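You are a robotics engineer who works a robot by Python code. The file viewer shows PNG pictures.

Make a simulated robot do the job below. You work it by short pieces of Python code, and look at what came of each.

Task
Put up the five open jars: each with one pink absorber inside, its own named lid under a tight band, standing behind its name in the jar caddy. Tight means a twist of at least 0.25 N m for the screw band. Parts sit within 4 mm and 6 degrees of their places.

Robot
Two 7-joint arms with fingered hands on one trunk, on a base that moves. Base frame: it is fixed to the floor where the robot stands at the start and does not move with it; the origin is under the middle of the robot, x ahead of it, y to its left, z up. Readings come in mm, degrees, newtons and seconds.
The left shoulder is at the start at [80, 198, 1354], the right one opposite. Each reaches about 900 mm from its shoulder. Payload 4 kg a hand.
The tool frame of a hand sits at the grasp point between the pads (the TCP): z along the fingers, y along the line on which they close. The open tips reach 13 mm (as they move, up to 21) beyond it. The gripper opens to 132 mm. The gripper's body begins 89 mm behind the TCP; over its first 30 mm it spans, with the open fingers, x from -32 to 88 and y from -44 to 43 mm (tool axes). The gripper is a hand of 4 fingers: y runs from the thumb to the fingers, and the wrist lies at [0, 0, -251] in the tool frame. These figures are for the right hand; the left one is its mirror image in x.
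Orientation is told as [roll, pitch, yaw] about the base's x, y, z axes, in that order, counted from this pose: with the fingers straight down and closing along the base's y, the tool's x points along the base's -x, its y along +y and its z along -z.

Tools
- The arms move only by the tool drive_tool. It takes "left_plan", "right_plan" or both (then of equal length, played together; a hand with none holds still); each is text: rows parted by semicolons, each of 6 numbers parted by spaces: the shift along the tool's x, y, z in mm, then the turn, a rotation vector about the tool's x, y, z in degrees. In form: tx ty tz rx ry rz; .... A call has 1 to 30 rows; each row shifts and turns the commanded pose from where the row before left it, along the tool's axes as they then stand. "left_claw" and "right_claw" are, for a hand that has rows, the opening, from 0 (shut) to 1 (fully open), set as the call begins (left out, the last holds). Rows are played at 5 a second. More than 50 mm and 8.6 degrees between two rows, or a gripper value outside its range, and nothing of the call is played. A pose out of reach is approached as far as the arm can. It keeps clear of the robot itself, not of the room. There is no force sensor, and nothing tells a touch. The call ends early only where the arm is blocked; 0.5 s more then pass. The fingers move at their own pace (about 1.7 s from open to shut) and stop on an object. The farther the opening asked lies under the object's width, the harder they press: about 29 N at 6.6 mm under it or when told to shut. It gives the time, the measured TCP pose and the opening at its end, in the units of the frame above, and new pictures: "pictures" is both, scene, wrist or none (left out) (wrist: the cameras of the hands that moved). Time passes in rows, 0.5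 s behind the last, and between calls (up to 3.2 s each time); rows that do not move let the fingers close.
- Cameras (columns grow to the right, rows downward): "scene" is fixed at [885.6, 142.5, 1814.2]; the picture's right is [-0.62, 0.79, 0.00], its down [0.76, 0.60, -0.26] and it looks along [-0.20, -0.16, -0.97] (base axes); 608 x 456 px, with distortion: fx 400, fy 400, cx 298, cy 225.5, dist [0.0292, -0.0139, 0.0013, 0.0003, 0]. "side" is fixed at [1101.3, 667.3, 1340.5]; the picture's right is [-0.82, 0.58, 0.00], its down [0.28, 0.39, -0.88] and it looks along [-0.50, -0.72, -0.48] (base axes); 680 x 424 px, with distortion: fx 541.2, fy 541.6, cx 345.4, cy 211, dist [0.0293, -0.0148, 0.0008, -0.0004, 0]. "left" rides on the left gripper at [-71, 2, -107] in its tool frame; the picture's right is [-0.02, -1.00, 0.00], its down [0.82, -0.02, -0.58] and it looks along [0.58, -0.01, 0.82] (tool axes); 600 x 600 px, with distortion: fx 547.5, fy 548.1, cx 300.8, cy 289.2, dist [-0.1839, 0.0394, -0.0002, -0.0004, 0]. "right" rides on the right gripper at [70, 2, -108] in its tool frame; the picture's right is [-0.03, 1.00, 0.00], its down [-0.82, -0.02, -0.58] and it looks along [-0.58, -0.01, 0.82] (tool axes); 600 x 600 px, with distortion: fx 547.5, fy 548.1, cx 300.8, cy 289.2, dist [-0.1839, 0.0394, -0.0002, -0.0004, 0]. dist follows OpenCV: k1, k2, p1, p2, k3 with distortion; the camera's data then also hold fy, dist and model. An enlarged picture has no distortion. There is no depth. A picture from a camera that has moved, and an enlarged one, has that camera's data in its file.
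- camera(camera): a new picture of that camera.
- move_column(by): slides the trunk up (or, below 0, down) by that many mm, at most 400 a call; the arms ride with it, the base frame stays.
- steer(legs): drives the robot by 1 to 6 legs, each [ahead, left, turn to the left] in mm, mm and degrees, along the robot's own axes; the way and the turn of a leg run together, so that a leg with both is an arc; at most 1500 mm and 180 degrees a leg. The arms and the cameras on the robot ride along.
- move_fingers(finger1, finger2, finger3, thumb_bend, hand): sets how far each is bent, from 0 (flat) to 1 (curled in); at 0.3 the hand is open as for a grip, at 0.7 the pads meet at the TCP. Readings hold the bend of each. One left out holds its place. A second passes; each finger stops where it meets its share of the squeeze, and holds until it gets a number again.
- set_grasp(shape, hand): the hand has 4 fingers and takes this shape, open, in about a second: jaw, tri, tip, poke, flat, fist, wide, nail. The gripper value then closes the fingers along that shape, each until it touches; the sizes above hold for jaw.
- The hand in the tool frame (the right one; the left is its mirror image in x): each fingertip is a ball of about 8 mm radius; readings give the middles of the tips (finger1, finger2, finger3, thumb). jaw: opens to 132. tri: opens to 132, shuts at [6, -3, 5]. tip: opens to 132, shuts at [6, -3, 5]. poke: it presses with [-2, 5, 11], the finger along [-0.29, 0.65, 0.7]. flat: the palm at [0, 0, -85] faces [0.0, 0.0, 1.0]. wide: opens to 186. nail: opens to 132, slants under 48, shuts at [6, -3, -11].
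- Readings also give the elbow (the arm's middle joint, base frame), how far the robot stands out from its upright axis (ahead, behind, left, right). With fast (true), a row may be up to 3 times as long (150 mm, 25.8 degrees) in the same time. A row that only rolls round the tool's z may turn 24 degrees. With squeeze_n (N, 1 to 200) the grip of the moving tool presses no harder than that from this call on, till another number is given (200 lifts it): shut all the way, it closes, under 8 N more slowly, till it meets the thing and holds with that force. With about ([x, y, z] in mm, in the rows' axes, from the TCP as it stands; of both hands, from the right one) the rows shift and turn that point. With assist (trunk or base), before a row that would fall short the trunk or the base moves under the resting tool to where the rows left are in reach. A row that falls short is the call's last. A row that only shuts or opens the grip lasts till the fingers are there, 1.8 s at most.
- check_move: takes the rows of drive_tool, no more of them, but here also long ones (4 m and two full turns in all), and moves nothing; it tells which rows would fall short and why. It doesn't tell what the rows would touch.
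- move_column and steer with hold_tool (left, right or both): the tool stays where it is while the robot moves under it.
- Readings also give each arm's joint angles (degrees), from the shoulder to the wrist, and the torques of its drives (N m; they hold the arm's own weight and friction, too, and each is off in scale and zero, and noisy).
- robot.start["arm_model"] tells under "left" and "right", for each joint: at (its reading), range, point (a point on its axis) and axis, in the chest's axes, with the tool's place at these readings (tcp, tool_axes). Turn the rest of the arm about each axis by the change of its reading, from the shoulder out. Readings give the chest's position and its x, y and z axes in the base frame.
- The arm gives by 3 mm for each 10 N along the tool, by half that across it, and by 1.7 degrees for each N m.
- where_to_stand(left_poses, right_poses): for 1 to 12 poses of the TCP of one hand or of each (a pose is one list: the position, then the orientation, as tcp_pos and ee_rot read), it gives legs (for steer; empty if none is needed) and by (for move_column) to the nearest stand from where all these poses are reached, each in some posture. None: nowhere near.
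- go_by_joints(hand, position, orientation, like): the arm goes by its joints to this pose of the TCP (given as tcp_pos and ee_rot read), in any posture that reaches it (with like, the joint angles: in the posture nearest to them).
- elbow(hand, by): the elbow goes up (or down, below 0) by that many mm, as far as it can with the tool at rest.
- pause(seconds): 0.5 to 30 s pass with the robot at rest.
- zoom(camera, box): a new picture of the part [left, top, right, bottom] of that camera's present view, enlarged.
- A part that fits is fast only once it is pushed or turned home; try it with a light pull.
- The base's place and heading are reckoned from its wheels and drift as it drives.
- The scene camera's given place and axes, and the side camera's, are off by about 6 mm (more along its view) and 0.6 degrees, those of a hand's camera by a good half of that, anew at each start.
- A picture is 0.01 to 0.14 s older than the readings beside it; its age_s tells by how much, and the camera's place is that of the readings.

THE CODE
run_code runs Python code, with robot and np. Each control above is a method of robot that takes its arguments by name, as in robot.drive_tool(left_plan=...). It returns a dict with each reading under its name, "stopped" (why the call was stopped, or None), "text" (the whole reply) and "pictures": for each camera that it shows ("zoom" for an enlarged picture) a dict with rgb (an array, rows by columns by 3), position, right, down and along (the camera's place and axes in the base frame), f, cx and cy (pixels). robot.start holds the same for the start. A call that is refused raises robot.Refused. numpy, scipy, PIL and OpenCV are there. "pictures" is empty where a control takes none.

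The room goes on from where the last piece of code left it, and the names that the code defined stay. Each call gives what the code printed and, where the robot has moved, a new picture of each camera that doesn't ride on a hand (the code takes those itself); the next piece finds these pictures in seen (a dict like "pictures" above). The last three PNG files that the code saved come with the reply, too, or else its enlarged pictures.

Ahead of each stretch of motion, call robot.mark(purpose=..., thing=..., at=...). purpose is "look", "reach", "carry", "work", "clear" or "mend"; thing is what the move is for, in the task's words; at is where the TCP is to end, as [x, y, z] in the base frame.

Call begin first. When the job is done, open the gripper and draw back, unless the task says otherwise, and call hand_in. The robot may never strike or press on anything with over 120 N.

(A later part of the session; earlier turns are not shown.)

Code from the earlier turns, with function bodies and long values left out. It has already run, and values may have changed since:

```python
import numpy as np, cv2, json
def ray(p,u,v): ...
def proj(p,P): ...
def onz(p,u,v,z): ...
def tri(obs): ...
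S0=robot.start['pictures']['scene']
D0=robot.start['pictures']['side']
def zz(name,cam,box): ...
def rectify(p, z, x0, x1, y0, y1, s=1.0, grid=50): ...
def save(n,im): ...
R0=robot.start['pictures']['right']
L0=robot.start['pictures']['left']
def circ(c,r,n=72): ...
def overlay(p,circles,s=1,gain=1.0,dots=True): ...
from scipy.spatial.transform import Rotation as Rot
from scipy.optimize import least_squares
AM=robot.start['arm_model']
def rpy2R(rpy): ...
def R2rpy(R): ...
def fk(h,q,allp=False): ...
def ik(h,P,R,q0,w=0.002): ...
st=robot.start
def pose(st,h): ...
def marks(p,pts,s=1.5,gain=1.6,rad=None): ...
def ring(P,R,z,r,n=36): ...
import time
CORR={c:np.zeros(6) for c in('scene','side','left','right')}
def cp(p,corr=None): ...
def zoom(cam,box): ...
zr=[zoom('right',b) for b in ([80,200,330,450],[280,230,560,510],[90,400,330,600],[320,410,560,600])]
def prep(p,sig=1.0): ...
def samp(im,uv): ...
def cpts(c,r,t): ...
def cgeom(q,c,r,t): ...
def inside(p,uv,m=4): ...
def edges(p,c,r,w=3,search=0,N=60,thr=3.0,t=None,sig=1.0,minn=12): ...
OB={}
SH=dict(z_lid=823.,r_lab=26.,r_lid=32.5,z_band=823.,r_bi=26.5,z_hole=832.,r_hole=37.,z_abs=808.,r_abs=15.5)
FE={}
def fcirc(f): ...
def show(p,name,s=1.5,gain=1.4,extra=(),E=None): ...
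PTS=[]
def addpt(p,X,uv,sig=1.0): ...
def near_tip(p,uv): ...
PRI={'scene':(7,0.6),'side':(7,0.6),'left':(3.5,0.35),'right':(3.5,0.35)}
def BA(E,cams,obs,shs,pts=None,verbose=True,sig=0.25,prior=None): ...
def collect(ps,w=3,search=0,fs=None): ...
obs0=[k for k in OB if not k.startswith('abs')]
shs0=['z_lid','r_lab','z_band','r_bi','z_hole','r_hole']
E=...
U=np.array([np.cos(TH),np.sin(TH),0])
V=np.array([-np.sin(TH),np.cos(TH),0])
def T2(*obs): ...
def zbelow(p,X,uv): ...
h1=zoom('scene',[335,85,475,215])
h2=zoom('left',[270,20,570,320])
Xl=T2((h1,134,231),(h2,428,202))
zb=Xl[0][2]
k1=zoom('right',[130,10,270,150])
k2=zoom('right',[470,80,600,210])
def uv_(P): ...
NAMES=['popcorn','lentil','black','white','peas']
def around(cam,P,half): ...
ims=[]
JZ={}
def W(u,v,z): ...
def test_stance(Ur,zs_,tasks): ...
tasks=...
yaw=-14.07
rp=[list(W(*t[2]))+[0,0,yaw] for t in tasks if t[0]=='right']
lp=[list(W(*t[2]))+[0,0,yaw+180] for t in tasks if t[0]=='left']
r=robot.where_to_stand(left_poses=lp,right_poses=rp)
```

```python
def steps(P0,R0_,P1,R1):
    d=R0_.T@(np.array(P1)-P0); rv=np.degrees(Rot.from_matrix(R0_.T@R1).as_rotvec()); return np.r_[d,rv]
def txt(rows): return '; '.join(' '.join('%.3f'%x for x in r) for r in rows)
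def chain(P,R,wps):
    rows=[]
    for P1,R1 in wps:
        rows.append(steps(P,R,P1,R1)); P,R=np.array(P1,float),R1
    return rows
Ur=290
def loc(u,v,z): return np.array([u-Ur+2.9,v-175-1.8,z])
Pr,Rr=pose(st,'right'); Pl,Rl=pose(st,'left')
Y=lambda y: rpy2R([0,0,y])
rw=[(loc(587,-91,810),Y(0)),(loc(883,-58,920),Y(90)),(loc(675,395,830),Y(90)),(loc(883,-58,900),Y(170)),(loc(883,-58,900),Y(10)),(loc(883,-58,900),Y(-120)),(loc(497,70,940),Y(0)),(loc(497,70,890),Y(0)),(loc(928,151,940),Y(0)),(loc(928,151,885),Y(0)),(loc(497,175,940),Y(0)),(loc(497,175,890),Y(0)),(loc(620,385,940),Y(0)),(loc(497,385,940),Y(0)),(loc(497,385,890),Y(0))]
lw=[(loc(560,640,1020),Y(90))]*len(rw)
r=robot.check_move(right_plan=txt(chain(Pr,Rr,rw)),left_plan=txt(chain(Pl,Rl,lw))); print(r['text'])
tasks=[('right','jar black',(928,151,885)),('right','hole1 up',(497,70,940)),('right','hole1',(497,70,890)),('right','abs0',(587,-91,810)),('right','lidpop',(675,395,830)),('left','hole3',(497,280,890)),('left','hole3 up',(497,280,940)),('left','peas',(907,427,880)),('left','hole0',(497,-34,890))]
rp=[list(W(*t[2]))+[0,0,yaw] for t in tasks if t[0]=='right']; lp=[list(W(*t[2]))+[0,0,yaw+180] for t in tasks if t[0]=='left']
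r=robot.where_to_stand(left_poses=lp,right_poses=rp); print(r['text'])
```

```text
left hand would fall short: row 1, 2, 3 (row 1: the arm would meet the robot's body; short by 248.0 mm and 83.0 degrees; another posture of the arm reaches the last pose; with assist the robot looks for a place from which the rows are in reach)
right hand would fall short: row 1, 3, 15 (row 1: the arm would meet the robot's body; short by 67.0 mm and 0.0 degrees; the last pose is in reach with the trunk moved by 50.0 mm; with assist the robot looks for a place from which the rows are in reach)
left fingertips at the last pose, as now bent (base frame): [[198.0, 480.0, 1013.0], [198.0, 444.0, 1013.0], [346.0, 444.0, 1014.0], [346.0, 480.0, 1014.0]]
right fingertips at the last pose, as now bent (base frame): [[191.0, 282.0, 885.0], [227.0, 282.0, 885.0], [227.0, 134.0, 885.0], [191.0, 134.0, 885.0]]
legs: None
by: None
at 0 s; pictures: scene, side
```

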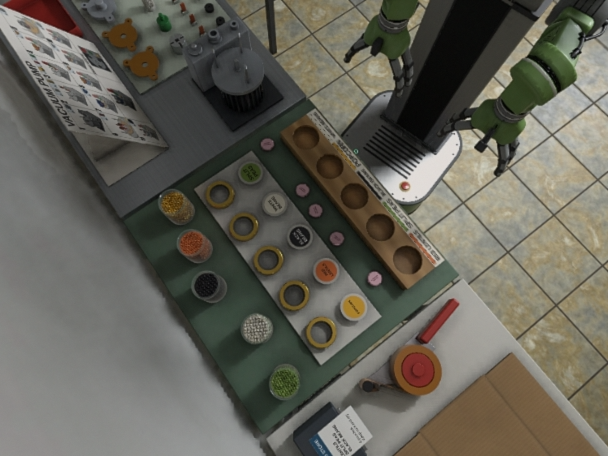

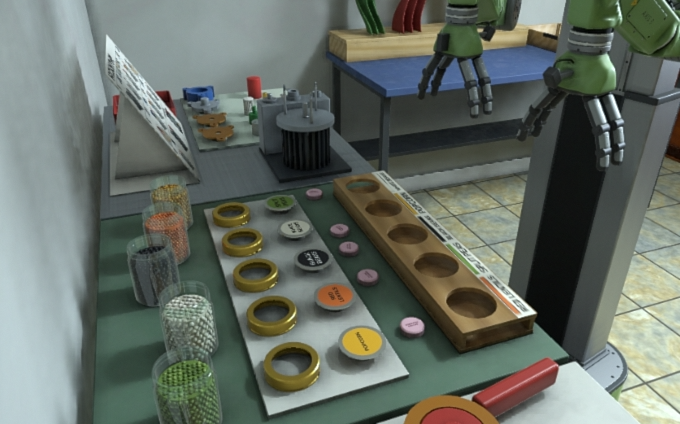

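```python
def chk(rw=None,lw=None,s=None):
    s=s or st; kw={}
    if rw: kw['right_plan']=txt(chain(*pose(s,'right'),rw))
    if lw: kw['left_plan']=txt(chain(*pose(s,'left'),lw))
    t=robot.check_move(**kw)['text']
    return ' | '.join(l for l in t.split('\n') if 'fingertips' not in l and not l.startswith('at '))
t0=time.time()
for Ur in (260,300):
    print('Ur',Ur)
    mid=(np.array([520,-150,960.]),Y(0))
    for n,t,y in (('abs0',(587,-91,810),0),('abs1',(590,74,810),0),('abs2',(598,141,810),0),('abs3',(598,234,810),0),('hole1',(497,70,890),0),('hole1up',(497,70,945),0),('hole2',(497,175,890),0),('black',(928,151,885),0)):
        print(n,chk(rw=[mid,(loc(*t),Y(y))]))
    # left parked
    for park in ((760,620,1020),(650,700,1020)):
        lw=[(np.array([540,250,1010.]),Y(40)),(loc(*park),Y(120))]
        for n,t in(('lidpop',(675,395,830)),('hole4',(497,385,890)),('hole3',(497,280,890))):
            print(park,n,chk(rw=[mid,mid,(loc(650,t[1],945),Y(30)),(loc(t[0],t[1],945),Y(30)),(loc(*t),Y(30))],lw=lw+[lw[-1]]*3))
print(time.time()-t0)
```

```text
Ur 260
abs0 every row is in reach
abs1 every row is in reach
abs2 every row is in reach
abs3 every row is in reach
hole1 every row is in reach
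hole1up every row is in reach
hole2 every row is in reach
black right hand would fall short: row 2 (row 2: the arm is stretched; short by 5.0 mm and 0.0 degrees; the last pose is in reach with the trunk moved by -50.0 mm; with assist the robot looks for a place from which the rows are in reach)
(760, 620, 1020) lidpop every row is in reach
(760, 620, 1020) hole4 right hand would fall short: row 4, 5 (row 4: the arm would meet the other arm; short by 53.0 mm and 0.0 degrees; the last pose is in reach with the trunk moved by 50.0 mm; with assist the robot looks for a place from which the rows are in reach)
(760, 620, 1020) hole3 every row is in reach
(650, 700, 1020) lidpop every row is in reach
(650, 700, 1020) hole4 every row is in reach
(650, 700, 1020) hole3 every row is in reach
Ur 300
abs0 right hand would fall short: row 2 (row 2: the arm would meet the robot's body; short by 90.0 mm and 0.0 degrees; another posture of the arm reaches the last pose; with assist the robot looks for a place from which the rows are in reach)
abs1 every row is in reach
abs2 every row is in reach
abs3 every row is in reach
hole1 every row is in reach
hole1up every row is in reach
hole2 every row is in reach
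black every row is in reach
(760, 620, 1020) lidpop every row is in reach
(760, 620, 1020) hole4 right hand would fall short: row 4, 5 (row 4: the arm would meet the other arm; short by 78.0 mm and 0.0 degrees; the last pose is in reach with the trunk moved by 50.0 mm; with assist the robot looks for a place from which the rows are in reach)
(760, 620, 1020) hole3 every row is in reach
(650, 700, 1020) lidpop every row is in reach
(650, 700, 1020) hole4 right hand would fall short: row 4, 5 (row 4: the arm would meet the other arm; short by 13.0 mm and 0.0 degrees; the last pose is in reach with the trunk moved by 50.0 mm; with assist the robot looks for a place from which the rows are in reach)
(650, 700, 1020) hole3 every row is in reach
6.914902925491333
at 0 s; pictures: scene, side
```

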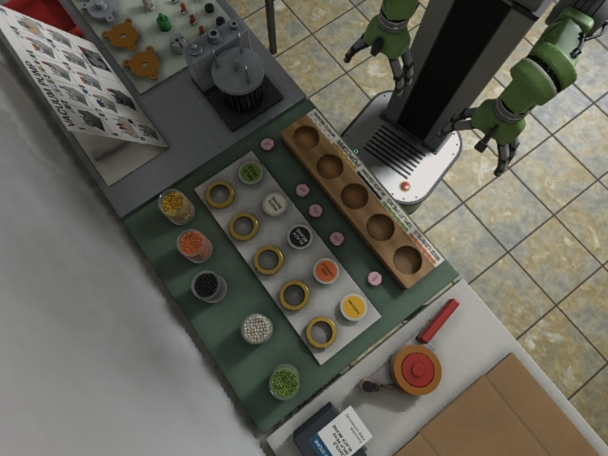

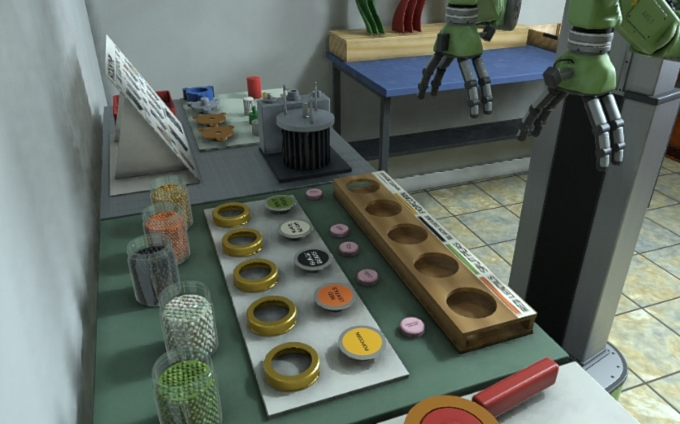

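```python
m1=zoom('scene',[170,10,300,130]); m2=zoom('side',[240,60,370,190]); m3=zoom('scene',[290,290,480,456])
save('o1',np.clip(m1['rgb']*1.6,0,255).astype(np.uint8)); save('o2',np.clip(m2['rgb']*1.4,0,255).astype(np.uint8)); save('o3',m3['rgb'])
for n,s_,d_ in (('press knob',(418,370),(450,422)),('press handle',(453,303),(548,366))):
    X=T2((S0,*s_),(D0,*d_)); print(n,X,uv_(X[0]))
```

```text
press knob (array([777.03, 409.34, 871.39]), [0.6, 0.6]) [654.2  585.96]
press handle (array([593.11, 398.05, 838.02]), [0.8, 0.8]) [478.55 530.3 ]
at 0 s; pictures: o1.png, o2.png, o3.png
```

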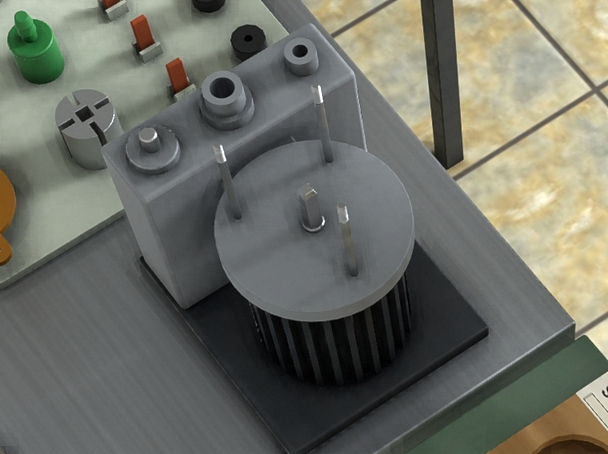

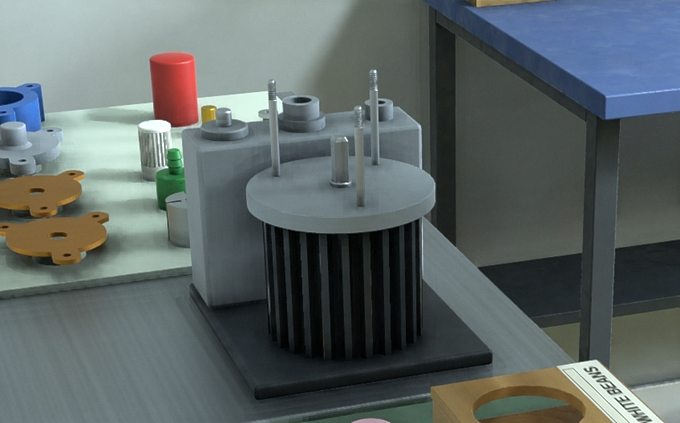

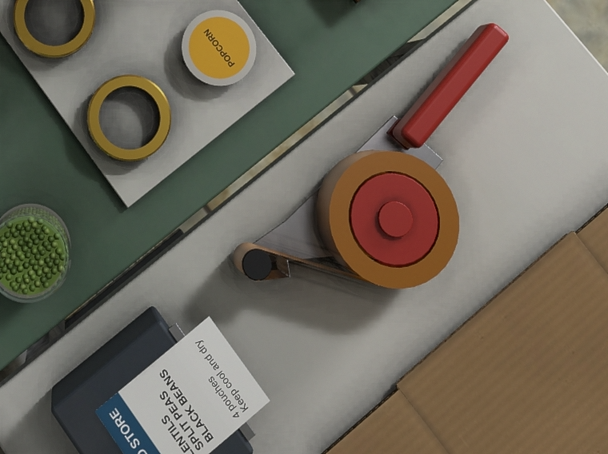

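```python
for s_,d_ in (((317,88),(373,71)),((219,147),(272,81)),((342,208),(358,108)),((224,84),(301,100))):
    X=T2((m1,*s_),(m2,*d_)); print(X,uv_(X[0]))
X=T2((S0,92,44),(D0,195,178)); print('sign?',X,uv_(X[0]))
X=T2((S0,168,148),(D0,198,180)); print('sign foot',X,uv_(X[0]))
X=T2((S0,58,122),(D0,118,95)); print('sign top',X,uv_(X[0]))
for Ur,dz in ((270,0),(270,30),(280,0)):
    print('Ur',Ur,dz)
    L=lambda u,v,z: loc(u,v,z+dz)
    mid=(np.array([520,-150,960.]),Y(0))
    for n,t,y in (('abs0',(587,-91,810),0),('hole1up',(497,70,945),0),('hole2up',(497,175,945),0),('black',(928,151,885),0),('black',(928,151,885),170),('black',(928,151,885),-100)):
        print(n,chk(rw=[mid,(L(*t),Y(y))]))
    for park in ((620,720,1020),):
        lw=[(np.array([540,250,1010.]),Y(40)),(L(*park),Y(120))]
        for n,t in(('hole4',(497,385,890)),):
            print(park,n,chk(rw=[mid,mid,(L(650,t[1],945),Y(30)),(L(t[0],t[1],945),Y(30)),(L(*t),Y(30))],lw=lw+[lw[-1]]*3))
```

```text
(array([ 427.77, -408.71,  994.61]), [0.5, 0.5]) [ 514.3  -292.46]
(array([ 500.53, -427.57,  994.49]), [0.4, 0.4]) [ 589.45 -293.06]
(array([ 484.63, -337.51,  993.96]), [0.3, 0.3]) [ 552.14 -209.56]
(array([ 445.48, -483.86,  958.58]), [1.0, 1.0]) [ 549.75 -361.05]
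sign? (array([  527.63, -1148.21,   487.95]), [19.9, 19.9]) [ 790.94 -985.49]
sign foot (array([ 729.5 , -436.44,  810.34]), [0.6, 0.6]) [ 813.72 -246.  ]
sign top (array([ 853.66, -555.38, 1000.09]), [16.0, 16.0]) [ 963.07 -331.19]
Ur 270 0
abs0 right hand would fall short: row 2 (row 2: the arm would meet the robot's body; short by 75.0 mm and 0.0 degrees; another posture of the arm reaches the last pose; with assist the robot looks for a place from which the rows are in reach)
hole1up every row is in reach
hole2up every row is in reach
black every row is in reach
black every row is in reach
black right hand would fall short: row 2 (row 2: joint 7 at its end (1 is at the shoulder); short by 3.0 mm and 1.0 degrees; another posture of the arm reaches the last pose; with assist the robot looks for a place from which the rows are in reach)
(620, 720, 1020) hole4 every row is in reach
Ur 270 30
abs0 right hand would fall short: row 2 (row 2: the arm would meet the robot's body; short by 74.0 mm and 0.0 degrees; another posture of the arm reaches the last pose; with assist the robot looks for a place from which the rows are in reach)
hole1up every row is in reach
hole2up every row is in reach
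black every row is in reach
black every row is in reach
black every row is in reach
(620, 720, 1020) hole4 every row is in reach
Ur 280 0
abs0 right hand would fall short: row 2 (row 2: the arm would meet the robot's body; short by 81.0 mm and 0.0 degrees; another posture of the arm reaches the last pose; with assist the robot looks for a place from which the rows are in reach)
hole1up every row is in reach
hole2up every row is in reach
black every row is in reach
black every row is in reach
black every row is in reach
(620, 720, 1020) hole4 every row is in reach
at 0 s; pictures: scene, side
```

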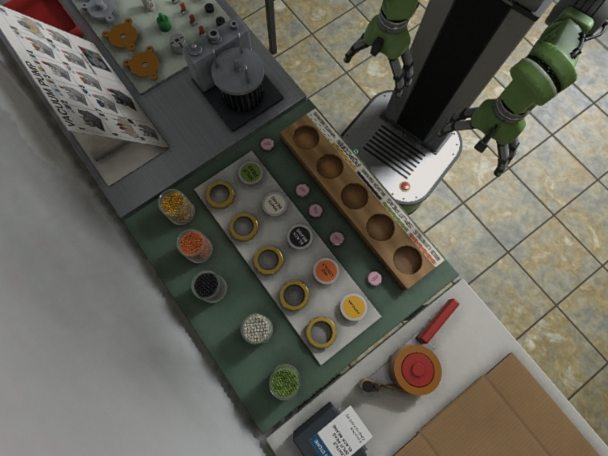

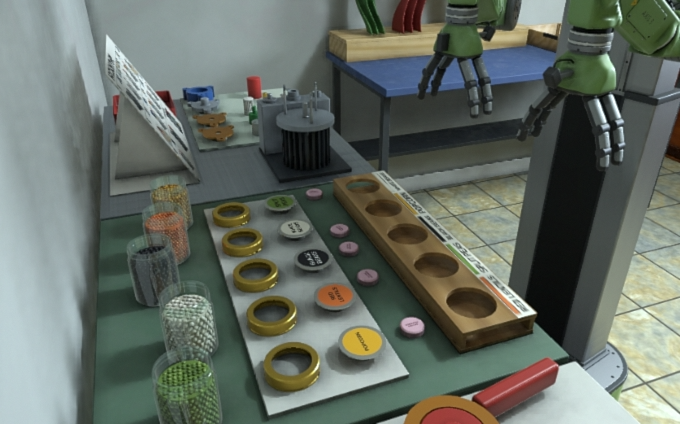

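```python
E0=E; OB0={k:v.copy() for k,v in OB.items()}; CORR0={k:v.copy() for k,v in CORR.items()}; SH0=dict(SH)
tgt=W(272,165,0)[:2]-np.array([2.9,-1.8]); th=np.radians(-14.07)
c_,s_=np.cos(-th/2),np.sin(-th/2); leg=np.array([c_*tgt[0]-s_*tgt[1],s_*tgt[0]+c_*tgt[1]])/np.sinc(th/2/np.pi)
print(leg)
robot.mark(purpose='reach',thing='pink absorbers on the table',at=[float(x) for x in W(272+305,165-77,1013)])
st=robot.steer(legs=[[float(leg[0]),float(leg[1]),-14.07]]); print(st['text'])
print({k:v for k,v in st['pictures']['scene'].items() if k!='rgb'})
```

```text
[287.78 132.21]
clock: 2.7
left_tcp_pos: [671.2, 208.7, 1013.4]
left_ee_rot: [-0.1, 0.1, -14.2]
left_grip_width: 132.0
left_shape: jaw
left_bend: [0.3, 0.3, 0.3, 0.3]
left_fingertips: [[-18.1, 73.4, 4.5], [18.3, 73.5, 4.7], [18.1, -73.2, 4.7], [-17.6, -73.5, 5.5]]
left_joint angles: [0.8, -65.0, 95.2, 87.2, 108.4, 161.2, -162.5]
left_joint torques: [0.6, 1.29, 11.14, 5.67, -0.06, -0.01, -0.04]
left_elbow: [390.0, 274.2, 1153.9]
right_tcp_pos: [580.2, -57.8, 1012.4]
right_ee_rot: [0.1, 0.0, -14.1]
right_grip_width: 131.9
right_shape: jaw
right_bend: [0.3, 0.3, 0.3, 0.3]
right_fingertips: [[18.0, 74.2, 4.4], [-17.3, 74.3, 5.1], [-18.4, -74.0, 5.6], [17.9, -74.1, 4.8]]
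right_joint angles: [-27.5, -62.5, 94.2, 86.3, 105.8, 163.9, 43.3]
right_joint torques: [-1.6, 2.95, 14.45, 3.0, -0.02, 0.16, 0.22]
right_elbow: [298.9, -124.3, 1153.5]
trunk travel left (down, up): [-764.0, 76.0]
robot x, y, heading: [300.7, 93.7, -14.2]
stands out: [428.0, 275.0, 285.0, 342.0]
chest position: [300.9, 93.9, 1354.5]
chest axes: [[0.9698, -0.2439, -0.0018], [0.2439, 0.9698, -0.0005], [0.0018, 0.0001, 1.0]]
{'position': array([ 885.6,  142.5, 1814.2]), 'right': array([-0.62,  0.79,  0.  ]), 'down': array([ 0.76,  0.6 , -0.26]), 'along': array([-0.2 , -0.16, -0.97]), 'f': 400.0, 'cx': 298.0, 'cy': 225.5, 'fy': 400.0, 'dist': array([ 0.03, -0.01,  0.  ,  0.  ,  0.  ]), 'model': 'radial', 'age_s': 0.046}
at 3 s; pictures: scene, side
```

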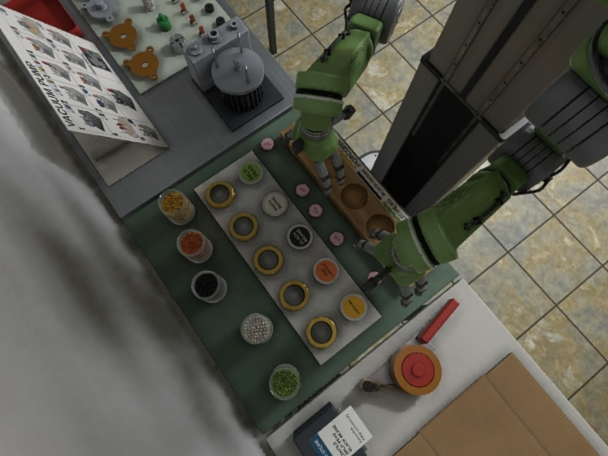

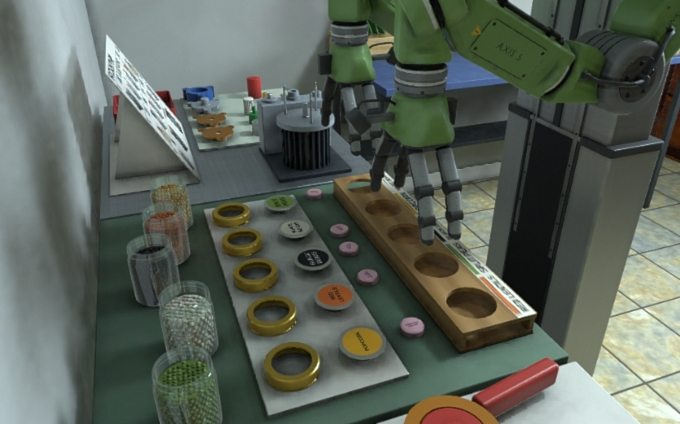

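```python
CORR['drift']=np.zeros(6); PRI['drift']=None
PIV=np.array([300,94,0.])
def drift(X=None,A=None):
    c=CORR['drift']; Rd=Rot.from_rotvec(np.radians(c[3:])).as_matrix()
    return Rd,PIV+c[:3]-Rd@PIV
def cp(p,corr=None):
    c=CORR[p['cam']] if corr is None else corr
    if 'A' not in p:
        A=np.stack([p['right'],p['down'],p['along']],1); U_,_,Vt=np.linalg.svd(A); p['A']=U_@Vt
    A=p['A']; B=A@Rot.from_rotvec(np.radians(c[3:])).as_matrix(); pos=np.array(p['position'])+A@c[:3]
    if p['cam'] in('scene','side') or p.get('old'):
        Rd,td=drift(); pos=Rd@pos+td; B=Rd@B
    q=dict(p); q['position']=pos; q['right'],q['down'],q['along']=B.T
    return q
for p in zr+[R0,L0]: p['old']=True
PRIV={'scene':np.repeat((7,0.6),3),'side':np.repeat((7,0.6),3),'left':np.repeat((3.5,0.35),3),'right':np.repeat((3.5,0.35),3),'drift':np.array([6,6,0.3,0.05,0.05,0.5])}
PTS_OLD=list(PTS); PTS=[]
def BA(E,cams,obs,shs,verbose=True,sig=0.25,prior=None,nf=30):
    x0=np.r_[np.concatenate([CORR[c] for c in cams]+[np.zeros(0)]),np.concatenate([OB[k] for k in obs]+[np.zeros(0)]),[SH[k] for k in shs]]
    def put(x):
        i=0
        for c in cams: CORR[c]=x[i:i+6].copy(); i+=6
        for k in obs: OB[k]=x[i:i+2].copy(); i+=2
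        for k in shs: SH[k]=float(x[i]); i+=1
    def gq(p,cache):
        if id(p) not in cache: cache[id(p)]=cp(p)
        return cache[id(p)]
    def eres(e,cache):
        q=gq(e['p'],cache); c,r=fcirc(e['f']); d=(c-q['position'])@q['along']
        return ((proj(q,cpts(c,r,e['t']))-e['uv'])*e['n']).sum(1)*d/q['f']
    def f(x):
        put(x); cache={}; out=[]; Rd,td=drift()
        for e in E:
            r=eres(e,cache)/sig; r=np.sign(r)*np.sqrt(2*np.log1p(r*r/2)); out.append(r*e.get('w',1)*np.sqrt(6/60))
        for old,L_ in((1,PTS_OLD),(0,PTS)):
            for p,X,uv,s in L_:
                if old: X=Rd@X+td
                q=gq(p,cache); d=(X-q['position'])@q['along']; out.append((proj(q,X)[0]-uv)*d/p['f']/s)
        for c in cams: out.append(CORR[c]/PRIV[c])
        out.append((x-x0)*1e-3)
        if prior: out.append(prior())
        return np.concatenate(out)
    s=least_squares(f,x0,method='trf',max_nfev=nf,x_scale='jac'); put(s.x)
    cov=np.linalg.pinv(s.jac.T@s.jac); sd=np.sqrt(np.diag(cov))
    cache={}
    for e in E: e['res']=eres(e,cache); e['med']=np.median(np.abs(e['res']))
    if verbose:
        for i,c in enumerate(cams): print(c,CORR[c],'sd',sd[6*i:6*i+6])
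        if obs: print('obj sd',sd[6*len(cams):6*len(cams)+2])
        print({k:round(SH[k],2) for k in shs},'sd',sd[len(sd)-len(shs):]); print('med res',round(np.median([e['med'] for e in E]),3),'bad',sum(e['med']>0.4 for e in E),len(E))
    return s
def cam(c):
    p=robot.camera(camera=c)['pictures'][c]; p['cam']=c; return p
R1=cam('right'); L1=cam('left')
show(R1,'o1',gain=1.5); show(L1,'o2',gain=1.5)
print(R1['position'],R1['along'],L1['position'])
```

```text
[ 512.5  -39.4 1120.6] [ 0.55 -0.16 -0.82] [ 741.9  192.4 1119.8]
at 3 s; pictures: o1.png, o2.png
```

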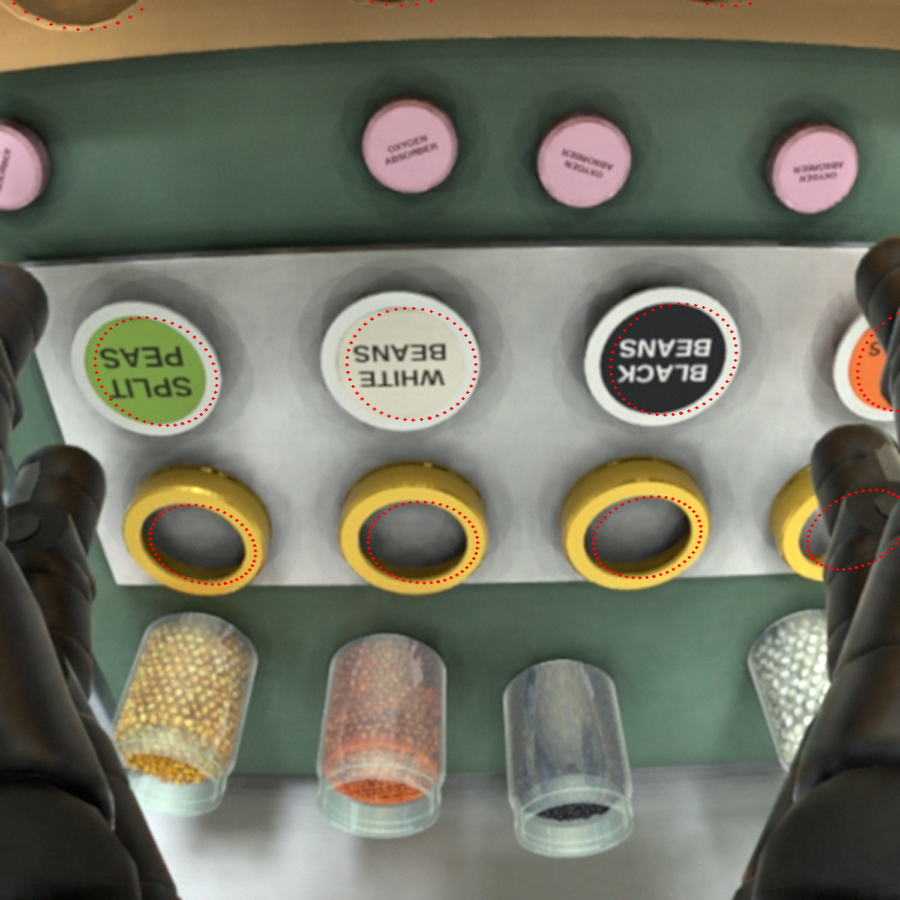

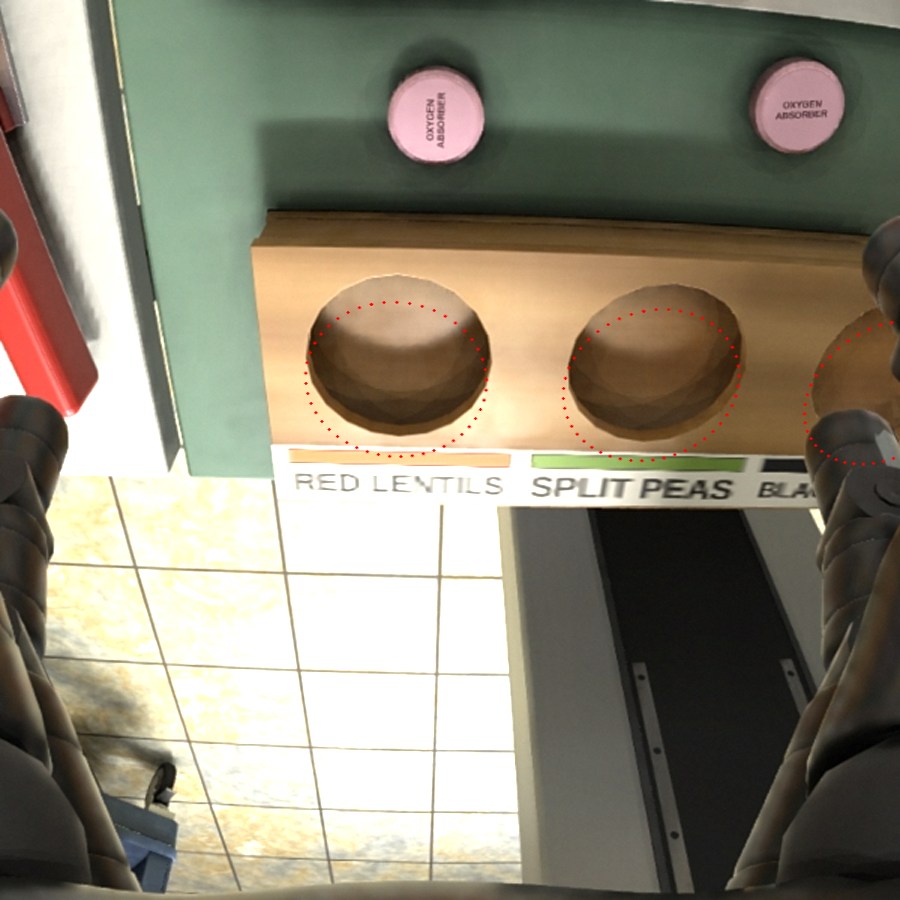

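```python
zr1=[zoom('right',b) for b in ([0,40,330,370],[270,40,600,370],[50,290,330,570],[290,290,570,570])]
zl1=[zoom('left',b) for b in ([150,20,450,320],[320,20,600,300])]
tz_r=[zoom('right',b) for b in ([0,270,100,370],[500,260,600,360],[0,150,100,250],[500,135,600,235])]
tz_l=[zoom('left',b) for b in ([0,240,100,340],[500,250,600,350],[0,120,100,220],[500,120,600,220])]
tips1={}
for h in('left','right'):
    P,R=pose(st,h); tips1[h]=[P+R@np.array(t) for t in st[h+'_fingertips']]
ims=[marks(cp(p),tips1[p['cam']],s=0.6,gain=2.5,rad=8) for p in tz_r+tz_l]
save('o1',np.vstack([np.hstack(ims[:4]),np.hstack(ims[4:])]))
gs=zoom('side',[310,80,480,250]); gc=zoom('scene',[290,140,440,310])
save('o2',marks(cp(gs),tips1['left']+tips1['right'],rad=8,s=2,gain=2)); save('o3',marks(cp(gc),tips1['left']+tips1['right'],rad=8,s=2,gain=2))
```

```text
at 3 s; pictures: o1.png, o2.png, o3.png
```

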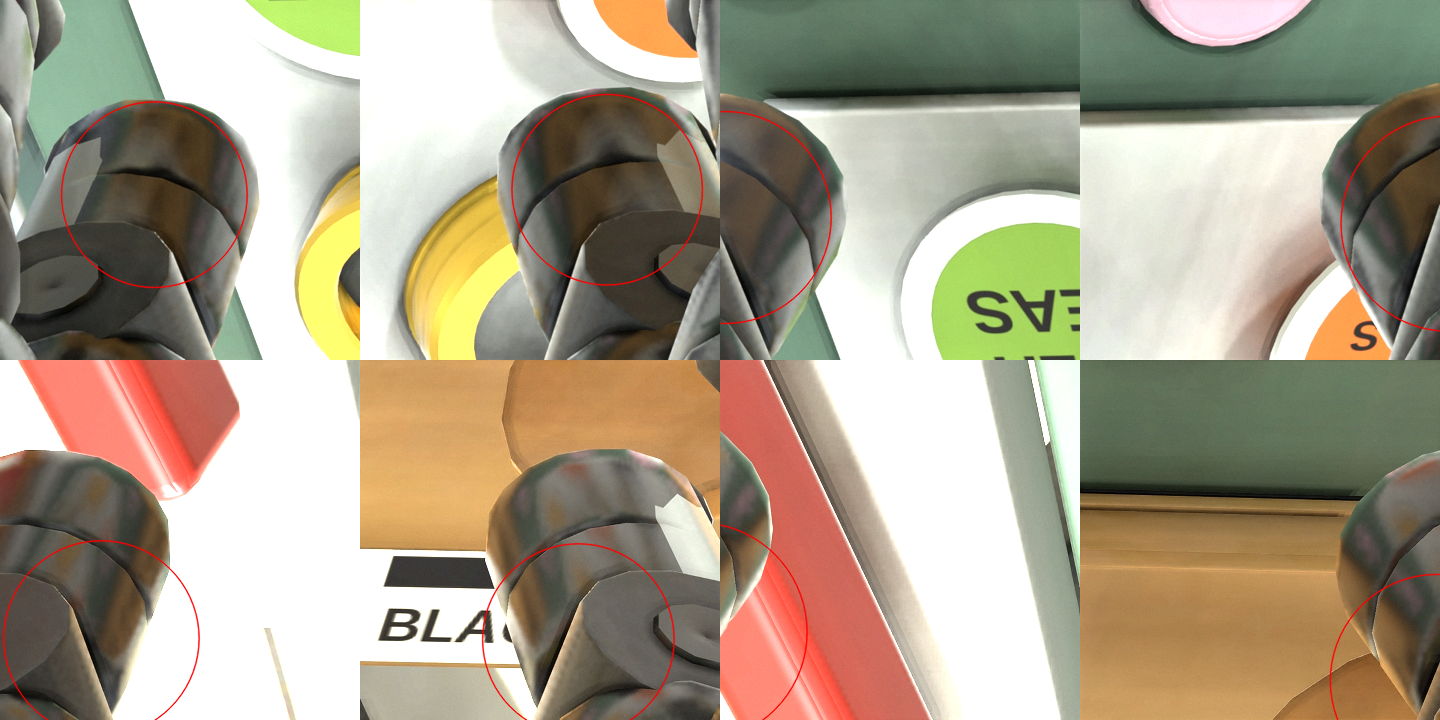

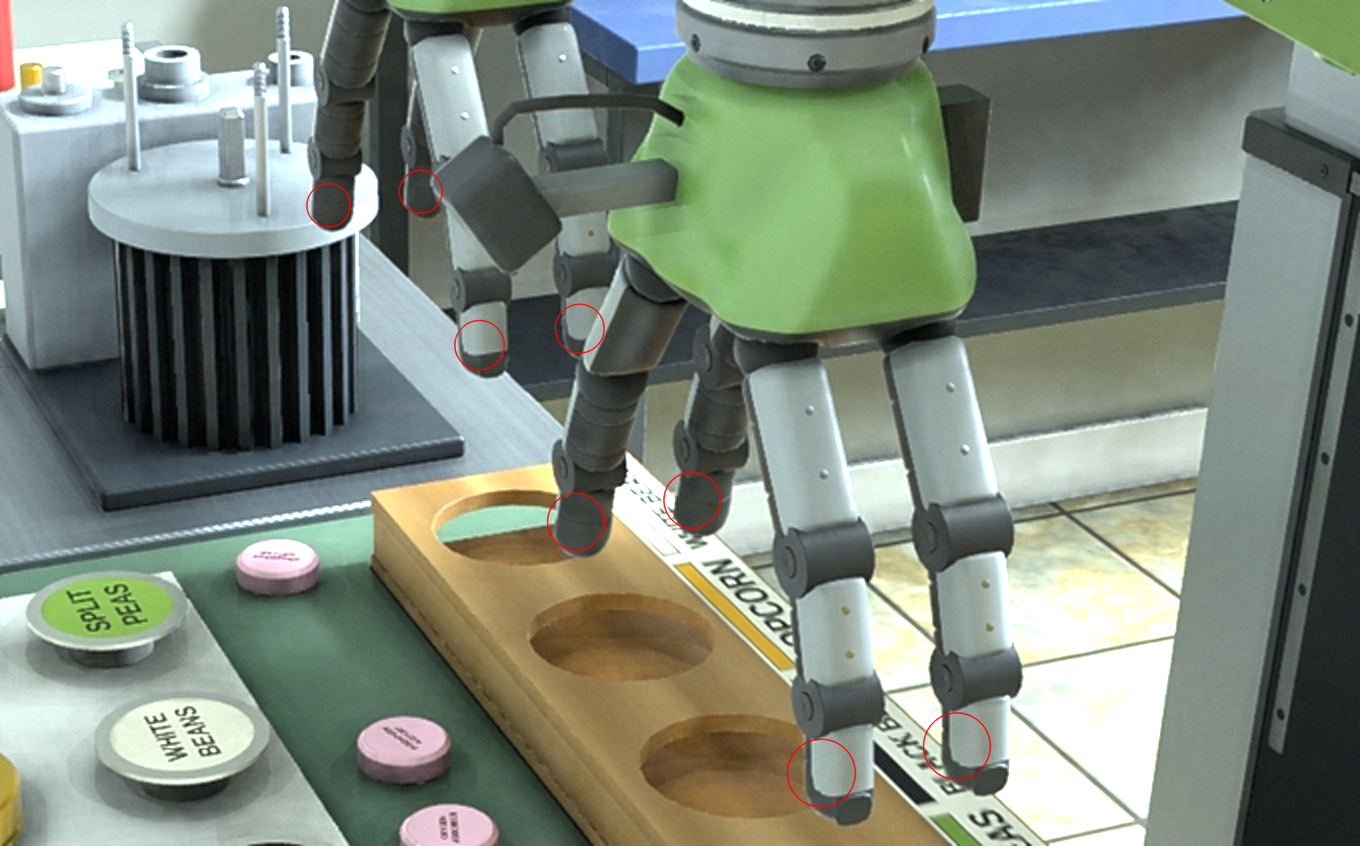

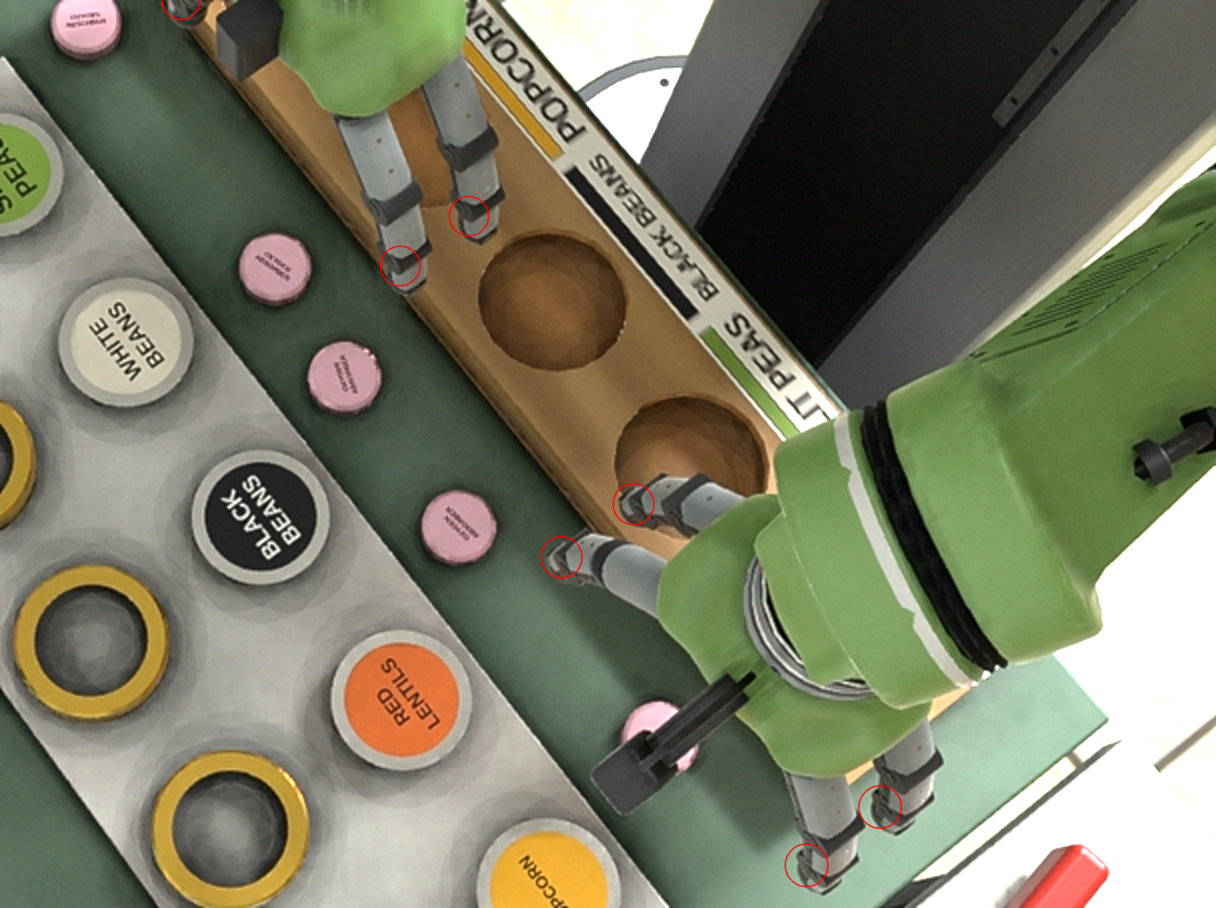

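```python
BALL=[]
SH['r_ball']=8.5
def nomtips(st,h):
    P,R=pose(st,h); t=np.array(st[h+'_fingertips']); y=np.abs(t[:,1]).mean(); z=t[:,2].mean()
    return [P+R@np.array([18*np.sign(a[0]),y*np.sign(a[1]),z]) for a in t]
picks=[[(52,150),(72,122),(110,103),(150,100),(195,106),(235,130),(255,170),(258,198)],[(498,178),(510,130),(540,101),(580,89),(620,88),(660,96),(695,115)],[(740,98),(780,110),(818,135),(843,180),(842,205)],[(1321,205),(1325,165),(1350,122),(1390,97),(1430,84)],
[(30,451),(80,452),(125,466),(156,492),(170,530),(169,560)],[(487,545),(492,510),(520,472),(565,453),(620,449),(665,462),(695,488)],[(735,447),(760,480),(772,520)],[(1337,572),(1345,522),(1375,485),(1415,460)]]
for i,(p,pk) in enumerate(zip(tz_r+tz_l,picks)):
    uv=(np.array(pk,float)-[360*(i%4),360*(i//4)]+.5)/0.6-.5
    T=nomtips(st,p['cam']); X=T[np.linalg.norm(proj(cp(p),T)-uv.mean(0),axis=1).argmin()]
    BALL.append((p,X,uv))
def ballres():
    out=[]
    for p,X,uv in BALL:
        q=cp(p); d=q['along']+np.outer((uv[:,0]-q['cx'])/q['f'],q['right'])+np.outer((uv[:,1]-q['cy'])/q['f'],q['down']); d/=np.linalg.norm(d,axis=1)[:,None]
        out.append((np.linalg.norm(np.cross(d,X-q['position']),axis=1)-SH['r_ball'])/0.5*np.sqrt(2/len(uv)))
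    return np.concatenate(out)
allt=nomtips(st,'left')+nomtips(st,'right')
PTS=[]
for p,L_,sg in((gs,[(582,525),(703,507),(839,793),(976,763),(333,209),(422,195),(484,352),(586,333)],1.2),(gc,[(410,276),(480,226),(819,875),(893,814)],2.0)):
    for uv in L_:
        uv=(np.array(uv)+.5)/2-.5; PTS.append((p,allt[np.linalg.norm(proj(cp(p),allt)-uv,axis=1).argmin()],uv,sg))
CAMS=['scene','side','right','left','drift']
BA(E0,CAMS,obs0,shs0+['r_ball'],prior=ballres)
E1=collect(zr1+zl1,w=4,search=22)
print([(e['f'],e['p']['cam'],e['off'],len(e['t'])) for e in E1])
```

```text
scene [ 5.04  2.72 -9.5   0.06 -0.08 -0.76] sd [2.61 2.42 2.   0.13 0.13 0.12]
side [ 5.8   0.86  3.74  0.17 -0.13 -0.1 ] sd [2.37 1.29 2.25 0.06 0.11 0.09]
right [ 0.9  -0.49 -2.86  0.24 -0.03  0.08] sd [0.36 0.54 0.51 0.09 0.09 0.1 ]
left [ 1.21  6.53  5.16 -0.15 -0.02  0.22] sd [0.96 0.87 0.77 0.33 0.32 0.2 ]
drift [-1.38 -4.37 -0.04 -0.03  0.   -0.18] sd [1.47 1.42 0.29 0.05 0.05 0.18]
obj sd [1.05 1.05]
{'z_lid': 827.53, 'r_lab': 26.74, 'z_band': 826.79, 'r_bi': 26.62, 'z_hole': 837.89, 'r_hole': 36.59, 'r_ball': 8.53} sd [0.69 0.06 0.77 0.07 0.6  0.08 0.33]
med res 0.112 bad 0 60
[('lid_peas:lab', 'right', array([4., 1.]), 60), ('lid_white:lab', 'right', array([  5., -18.]), 25), ('band0:in', 'right', array([4., 1.]), 36), ('band1:in', 'right', array([4., 0.]), 38), ('lid_white:lab', 'right', array([ 19., -10.]), 17), ('lid_black:lab', 'right', array([5., 0.]), 60), ('lid_lentil:lab', 'right', array([5., 0.]), 23), ('band2:in', 'right', array([4., 0.]), 40), ('band3:in', 'right', array([4., 0.]), 22), ('band0:in', 'right', array([4., 1.]), 56), ('band1:in', 'right', array([5., 1.]), 60), ('band2:in', 'right', array([5., 0.]), 60), ('band3:in', 'right', array([ 5., -1.]), 22), ('hole3:top', 'left',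 array([-8., -1.]), 34), ('hole4:top', 'left', array([-7., -2.]), 60), ('hole2:top', 'left', array([-8., -2.]), 23), ('hole3:top', 'left', array([-8., -1.]), 59)]
at 3 s; pictures: none, as the robot has not moved
```

```python
def cpts(c,r,t,dz=0): return np.stack([c[0]+r*np.cos(t),c[1]+r*np.sin(t),np.full(len(t),c[2])+dz],1)
SH.update(r_lid=32.6,z_abst=810.,r_abs=16.3,z_absb=802.5,z_jar=895.,r_jar=32.6,r_body=34.5,z_tab=801.5,r_band=36.5,z_bando=825.5,z_bandb=809.,r_bandb=37.,z_lidb=825.5,z_jarb=804.,r_jarb=34.)
MODE={}
for k in OB:
    if k.startswith('lid'):
        FE[k+':far']=(k,'z_lid','r_lid'); MODE[k+':far']='far'
        FE[k+':near']=(k,'z_lidb','r_lid'); MODE[k+':near']='near'
    if k.startswith('abs'):
        FE[k+':far']=(k,'z_abst','r_abs'); MODE[k+':far']='far'
        FE[k+':near']=(k,'z_absb','r_abs'); MODE[k+':near']='near'
    if k.startswith('band'):
        FE[k+':far']=(k,'z_bando','r_band'); MODE[k+':far']='far'
        FE[k+':near']=(k,'z_bandb','r_bandb'); MODE[k+':near']='near'
    if k.startswith('jar'):
        FE[k+':far']=(k,'z_jar','r_jar'); MODE[k+':far']='far'
        FE[k+':side']=(k,'z_tab','r_body'); MODE[k+':side']='side'
        FE[k+':near']=(k,'z_jarb','r_jarb'); MODE[k+':near']='near'
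def trange(p,f):
    c,r=fcirc(f); m=MODE.get(f)
    d=cp(p)['position']-c; az=np.arctan2(d[1],d[0]); D=np.hypot(d[0],d[1])
    if m is None: return np.linspace(0,2*np.pi,60,endpoint=False),0
    a=np.arccos(r/D) if D>r else 0
    if m=='far': return az+np.linspace(a+0.15,2*np.pi-a-0.15,36),0
    if a<0.5: return None,0
    if m=='near': return az+np.linspace(-a+0.2,a-0.2,24),0
    z=np.linspace(10,64,14); return az+np.r_[np.full(14,a),np.full(14,-a)],np.r_[z,z]
def edges(p,f,w=3,search=0,thr=2.0,sig=1.0,minn=10):
    q=cp(p); c,r=fcirc(f)
    if (c-q['position'])@q['along']<40: return None
    t,dz=trange(p,f)
    if t is None: return None
    dz=np.zeros(len(t))+dz; X=cpts(c,r,t,dz); uv=proj(q,X)
    D=X-q['position']
    if MODE.get(f)=='side': tg=proj(q,X+[0,0,1])-uv
    else: tg=proj(q,cpts(c,r,t+0.01))-proj(q,cpts(c,r,t-0.01))
    n=np.stack([tg[:,1],-tg[:,0]],1); n/=np.linalg.norm(n,axis=1)[:,None]
    n*=np.sign((n*(proj(q,cpts(c,r+1,t,dz))-uv)).sum(1))[:,None]
    ok=inside(p,uv,w+2)&((D@q['along'])/np.linalg.norm(D,axis=1)>0.72)
    if ok.sum()<max(minn,0.4*len(t)): return None
    t,uv,n,dz=t[ok],uv[ok],n[ok],dz[ok]; im=prep(p,sig); off=np.zeros(2)
    if search:
        g=np.arange(-search,search+1,1.0); O=np.stack(np.meshgrid(g,g),-1).reshape(-1,2); P=uv[None]+O[:,None]
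        d=samp(im,P+n[None]*1.5)-samp(im,P-n[None]*1.5)
        off=O[(np.linalg.norm(d.mean(1),axis=-1)+0.5*np.minimum(np.linalg.norm(d,axis=-1),30).mean(1)).argmax()]
    s=np.arange(-w,w+0.01,0.25); P=uv[:,None]+off+n[:,None]*s[None,:,None]
    g=np.linalg.norm(samp(im,P+n[:,None]*0.7)-samp(im,P-n[:,None]*0.7),axis=-1)/1.4
    i=g.argmax(1); ok=(i>0)&(i<len(s)-1)&(g.max(1)>thr)
    if ok.sum()<max(minn,0.5*len(t)): return None
    return dict(p=p,f=f,t=t[ok],dz=dz[ok],uv=P[np.arange(len(t)),i][ok],n=n[ok],off=off)
def collect(ps,w=3,search=0,fs=None,thr=2.0):
    E=[]
    for p in ps:
        for f in (fs if fs is not None else FE):
            e_=edges(p,f,w=w,search=search,thr=thr)
            if e_: E.append(e_)
    return E
def eres1(e,q=None):
    q=q or cp(e['p']); c,r=fcirc(e['f']); d=(c-q['position'])@q['along']
    return ((proj(q,cpts(c,r,e['t'],e.get('dz',0)))-e['uv'])*e['n']).sum(1)*d/q['f']
def BA(E,cams,obs,shs,verbose=True,sig=0.25,prior=None,nf=25,pts=True):
    x0=np.r_[np.concatenate([CORR[c] for c in cams]+[np.zeros(0)]),np.concatenate([OB[k] for k in obs]+[np.zeros(0)]),[SH[k] for k in shs]]
    def put(x):
        i=0
        for c in cams: CORR[c]=x[i:i+6].copy(); i+=6
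        for k in obs: OB[k]=x[i:i+2].copy(); i+=2
        for k in shs: SH[k]=float(x[i]); i+=1
    def gq(p,cache):
        if id(p) not in cache: cache[id(p)]=cp(p)
        return cache[id(p)]
    def f(x):
        put(x); cache={}; out=[]; Rd,td=drift()
        for e in E:
            r=eres1(e,gq(e['p'],cache))/sig; r=np.sign(r)*np.sqrt(2*np.log1p(r*r/2)); out.append(r*e.get('w',1)*np.sqrt(6/60))
        if pts and cams:
          for old,L_ in((1,PTS_OLD),(0,PTS)):
            for p,X,uv,s in L_:
                if old: X=Rd@X+td
                q=gq(p,cache); d=(X-q['position'])@q['along']; out.append((proj(q,X)[0]-uv)*d/p['f']/s)
        for c in cams: out.append(CORR[c]/PRIV[c])
        out.append((x-x0)*3e-2)
        if prior: out.append(prior())
        return np.concatenate(out)
    s=least_squares(f,x0,method='trf',max_nfev=nf,x_scale='jac',ftol=1e-5); put(s.x)
    cov=np.linalg.pinv(s.jac.T@s.jac); sd=np.sqrt(np.diag(cov))
    for e in E: e['res']=eres1(e); e['med']=np.median(np.abs(e['res']))
    if verbose:
        for i,c in enumerate(cams): print(c,CORR[c],'sd',sd[6*i:6*i+6])
        if obs: print('obj sd',sd[6*len(cams):6*len(cams)+2])
        print({k:round(SH[k],2) for k in shs},'sd',sd[len(sd)-len(shs):]); print('med res',round(np.median([e['med'] for e in E]),3),'bad',sum(e['med']>0.4 for e in E),len(E))
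    return s
def show(p,name=None,s=1.5,gain=1.4,extra=(),E=None,fs=None):
    q=cp(p); im=overlay(q,list(extra),s,gain)
    for f in (fs if fs is not None else FE):
        c,r=fcirc(f)
        if (c-q['position'])@q['along']/np.linalg.norm(c-q['position'])<0.7: continue
        t,dz=trange(p,f)
        if t is None: continue
        for u,v in (proj(q,cpts(c,r,t,dz))+.5)*s-.5:
            if abs(u)<5000 and abs(v)<5000: cv2.circle(im,(int(u*16),int(v*16)),14,(255,0,0),-1,cv2.LINE_AA,4)
    for e in (E or []):
        if e['p'] is p:
            for u,v in (e['uv']+.5)*s-.5: cv2.circle(im,(int(u*16),int(v*16)),10,(0,255,255),-1,cv2.LINE_AA,4)
    if name: save(name,im)
    return im
E1=[e for e in E1 if len(e['t'])>30]
BA(E0+E1,CAMS,obs0,shs0+['r_ball'],prior=ballres,sig=0.8)
# re-seat jars and absorbers from the scene view with the new calibration
for k,(u,v) in dict(popcorn=(172.5,201),lentil=(190.5,242),black=(205.5,284.7),white=(256,328.7),peas=(284,383)).items(): OB['jar_'+k]=onz(cp(S0),u,v,895)[:2]
for i,(u,v) in enumerate([(267.5,144.5),(302.5,190),(315.5,211),(337,238.5),(375,278)]): OB['abs%d'%i]=onz(cp(S0),u,v,810)[:2]
show(zr1[0],'o1');show(zr1[3],'o2');show(JZ['lentil','scene'],'o3')
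```

```text
scene [  0.79   0.27 -10.19  -0.06   0.12  -0.68] sd [3.54 3.52 2.02 0.19 0.19 0.12]
side [ 4.1  -0.83  2.88  0.09 -0.05 -0.03] sd [2.31 1.51 2.19 0.08 0.12 0.1 ]
right [ 0.91 -0.32 -2.71  0.24 -0.07  0.16] sd [0.43 0.58 0.58 0.11 0.11 0.09]
left [ 0.55  6.59  5.03 -0.19  0.24  0.22] sd [0.67 0.75 0.72 0.18 0.2  0.18]
drift [-0.98 -2.81  0.01 -0.02  0.01 -0.12] sd [1.04 1.06 0.28 0.04 0.04 0.11]
obj sd [0.6 0.7]
{'z_lid': 827.66, 'r_lab': 26.75, 'z_band': 826.8, 'r_bi': 26.56, 'z_hole': 838.02, 'r_hole': 36.6, 'r_ball': 8.43} sd [0.67 0.1  0.75 0.1  0.58 0.11 0.32]
med res 0.127 bad 0 71
at 3 s; pictures: o1.png, o2.png, o3.png
```

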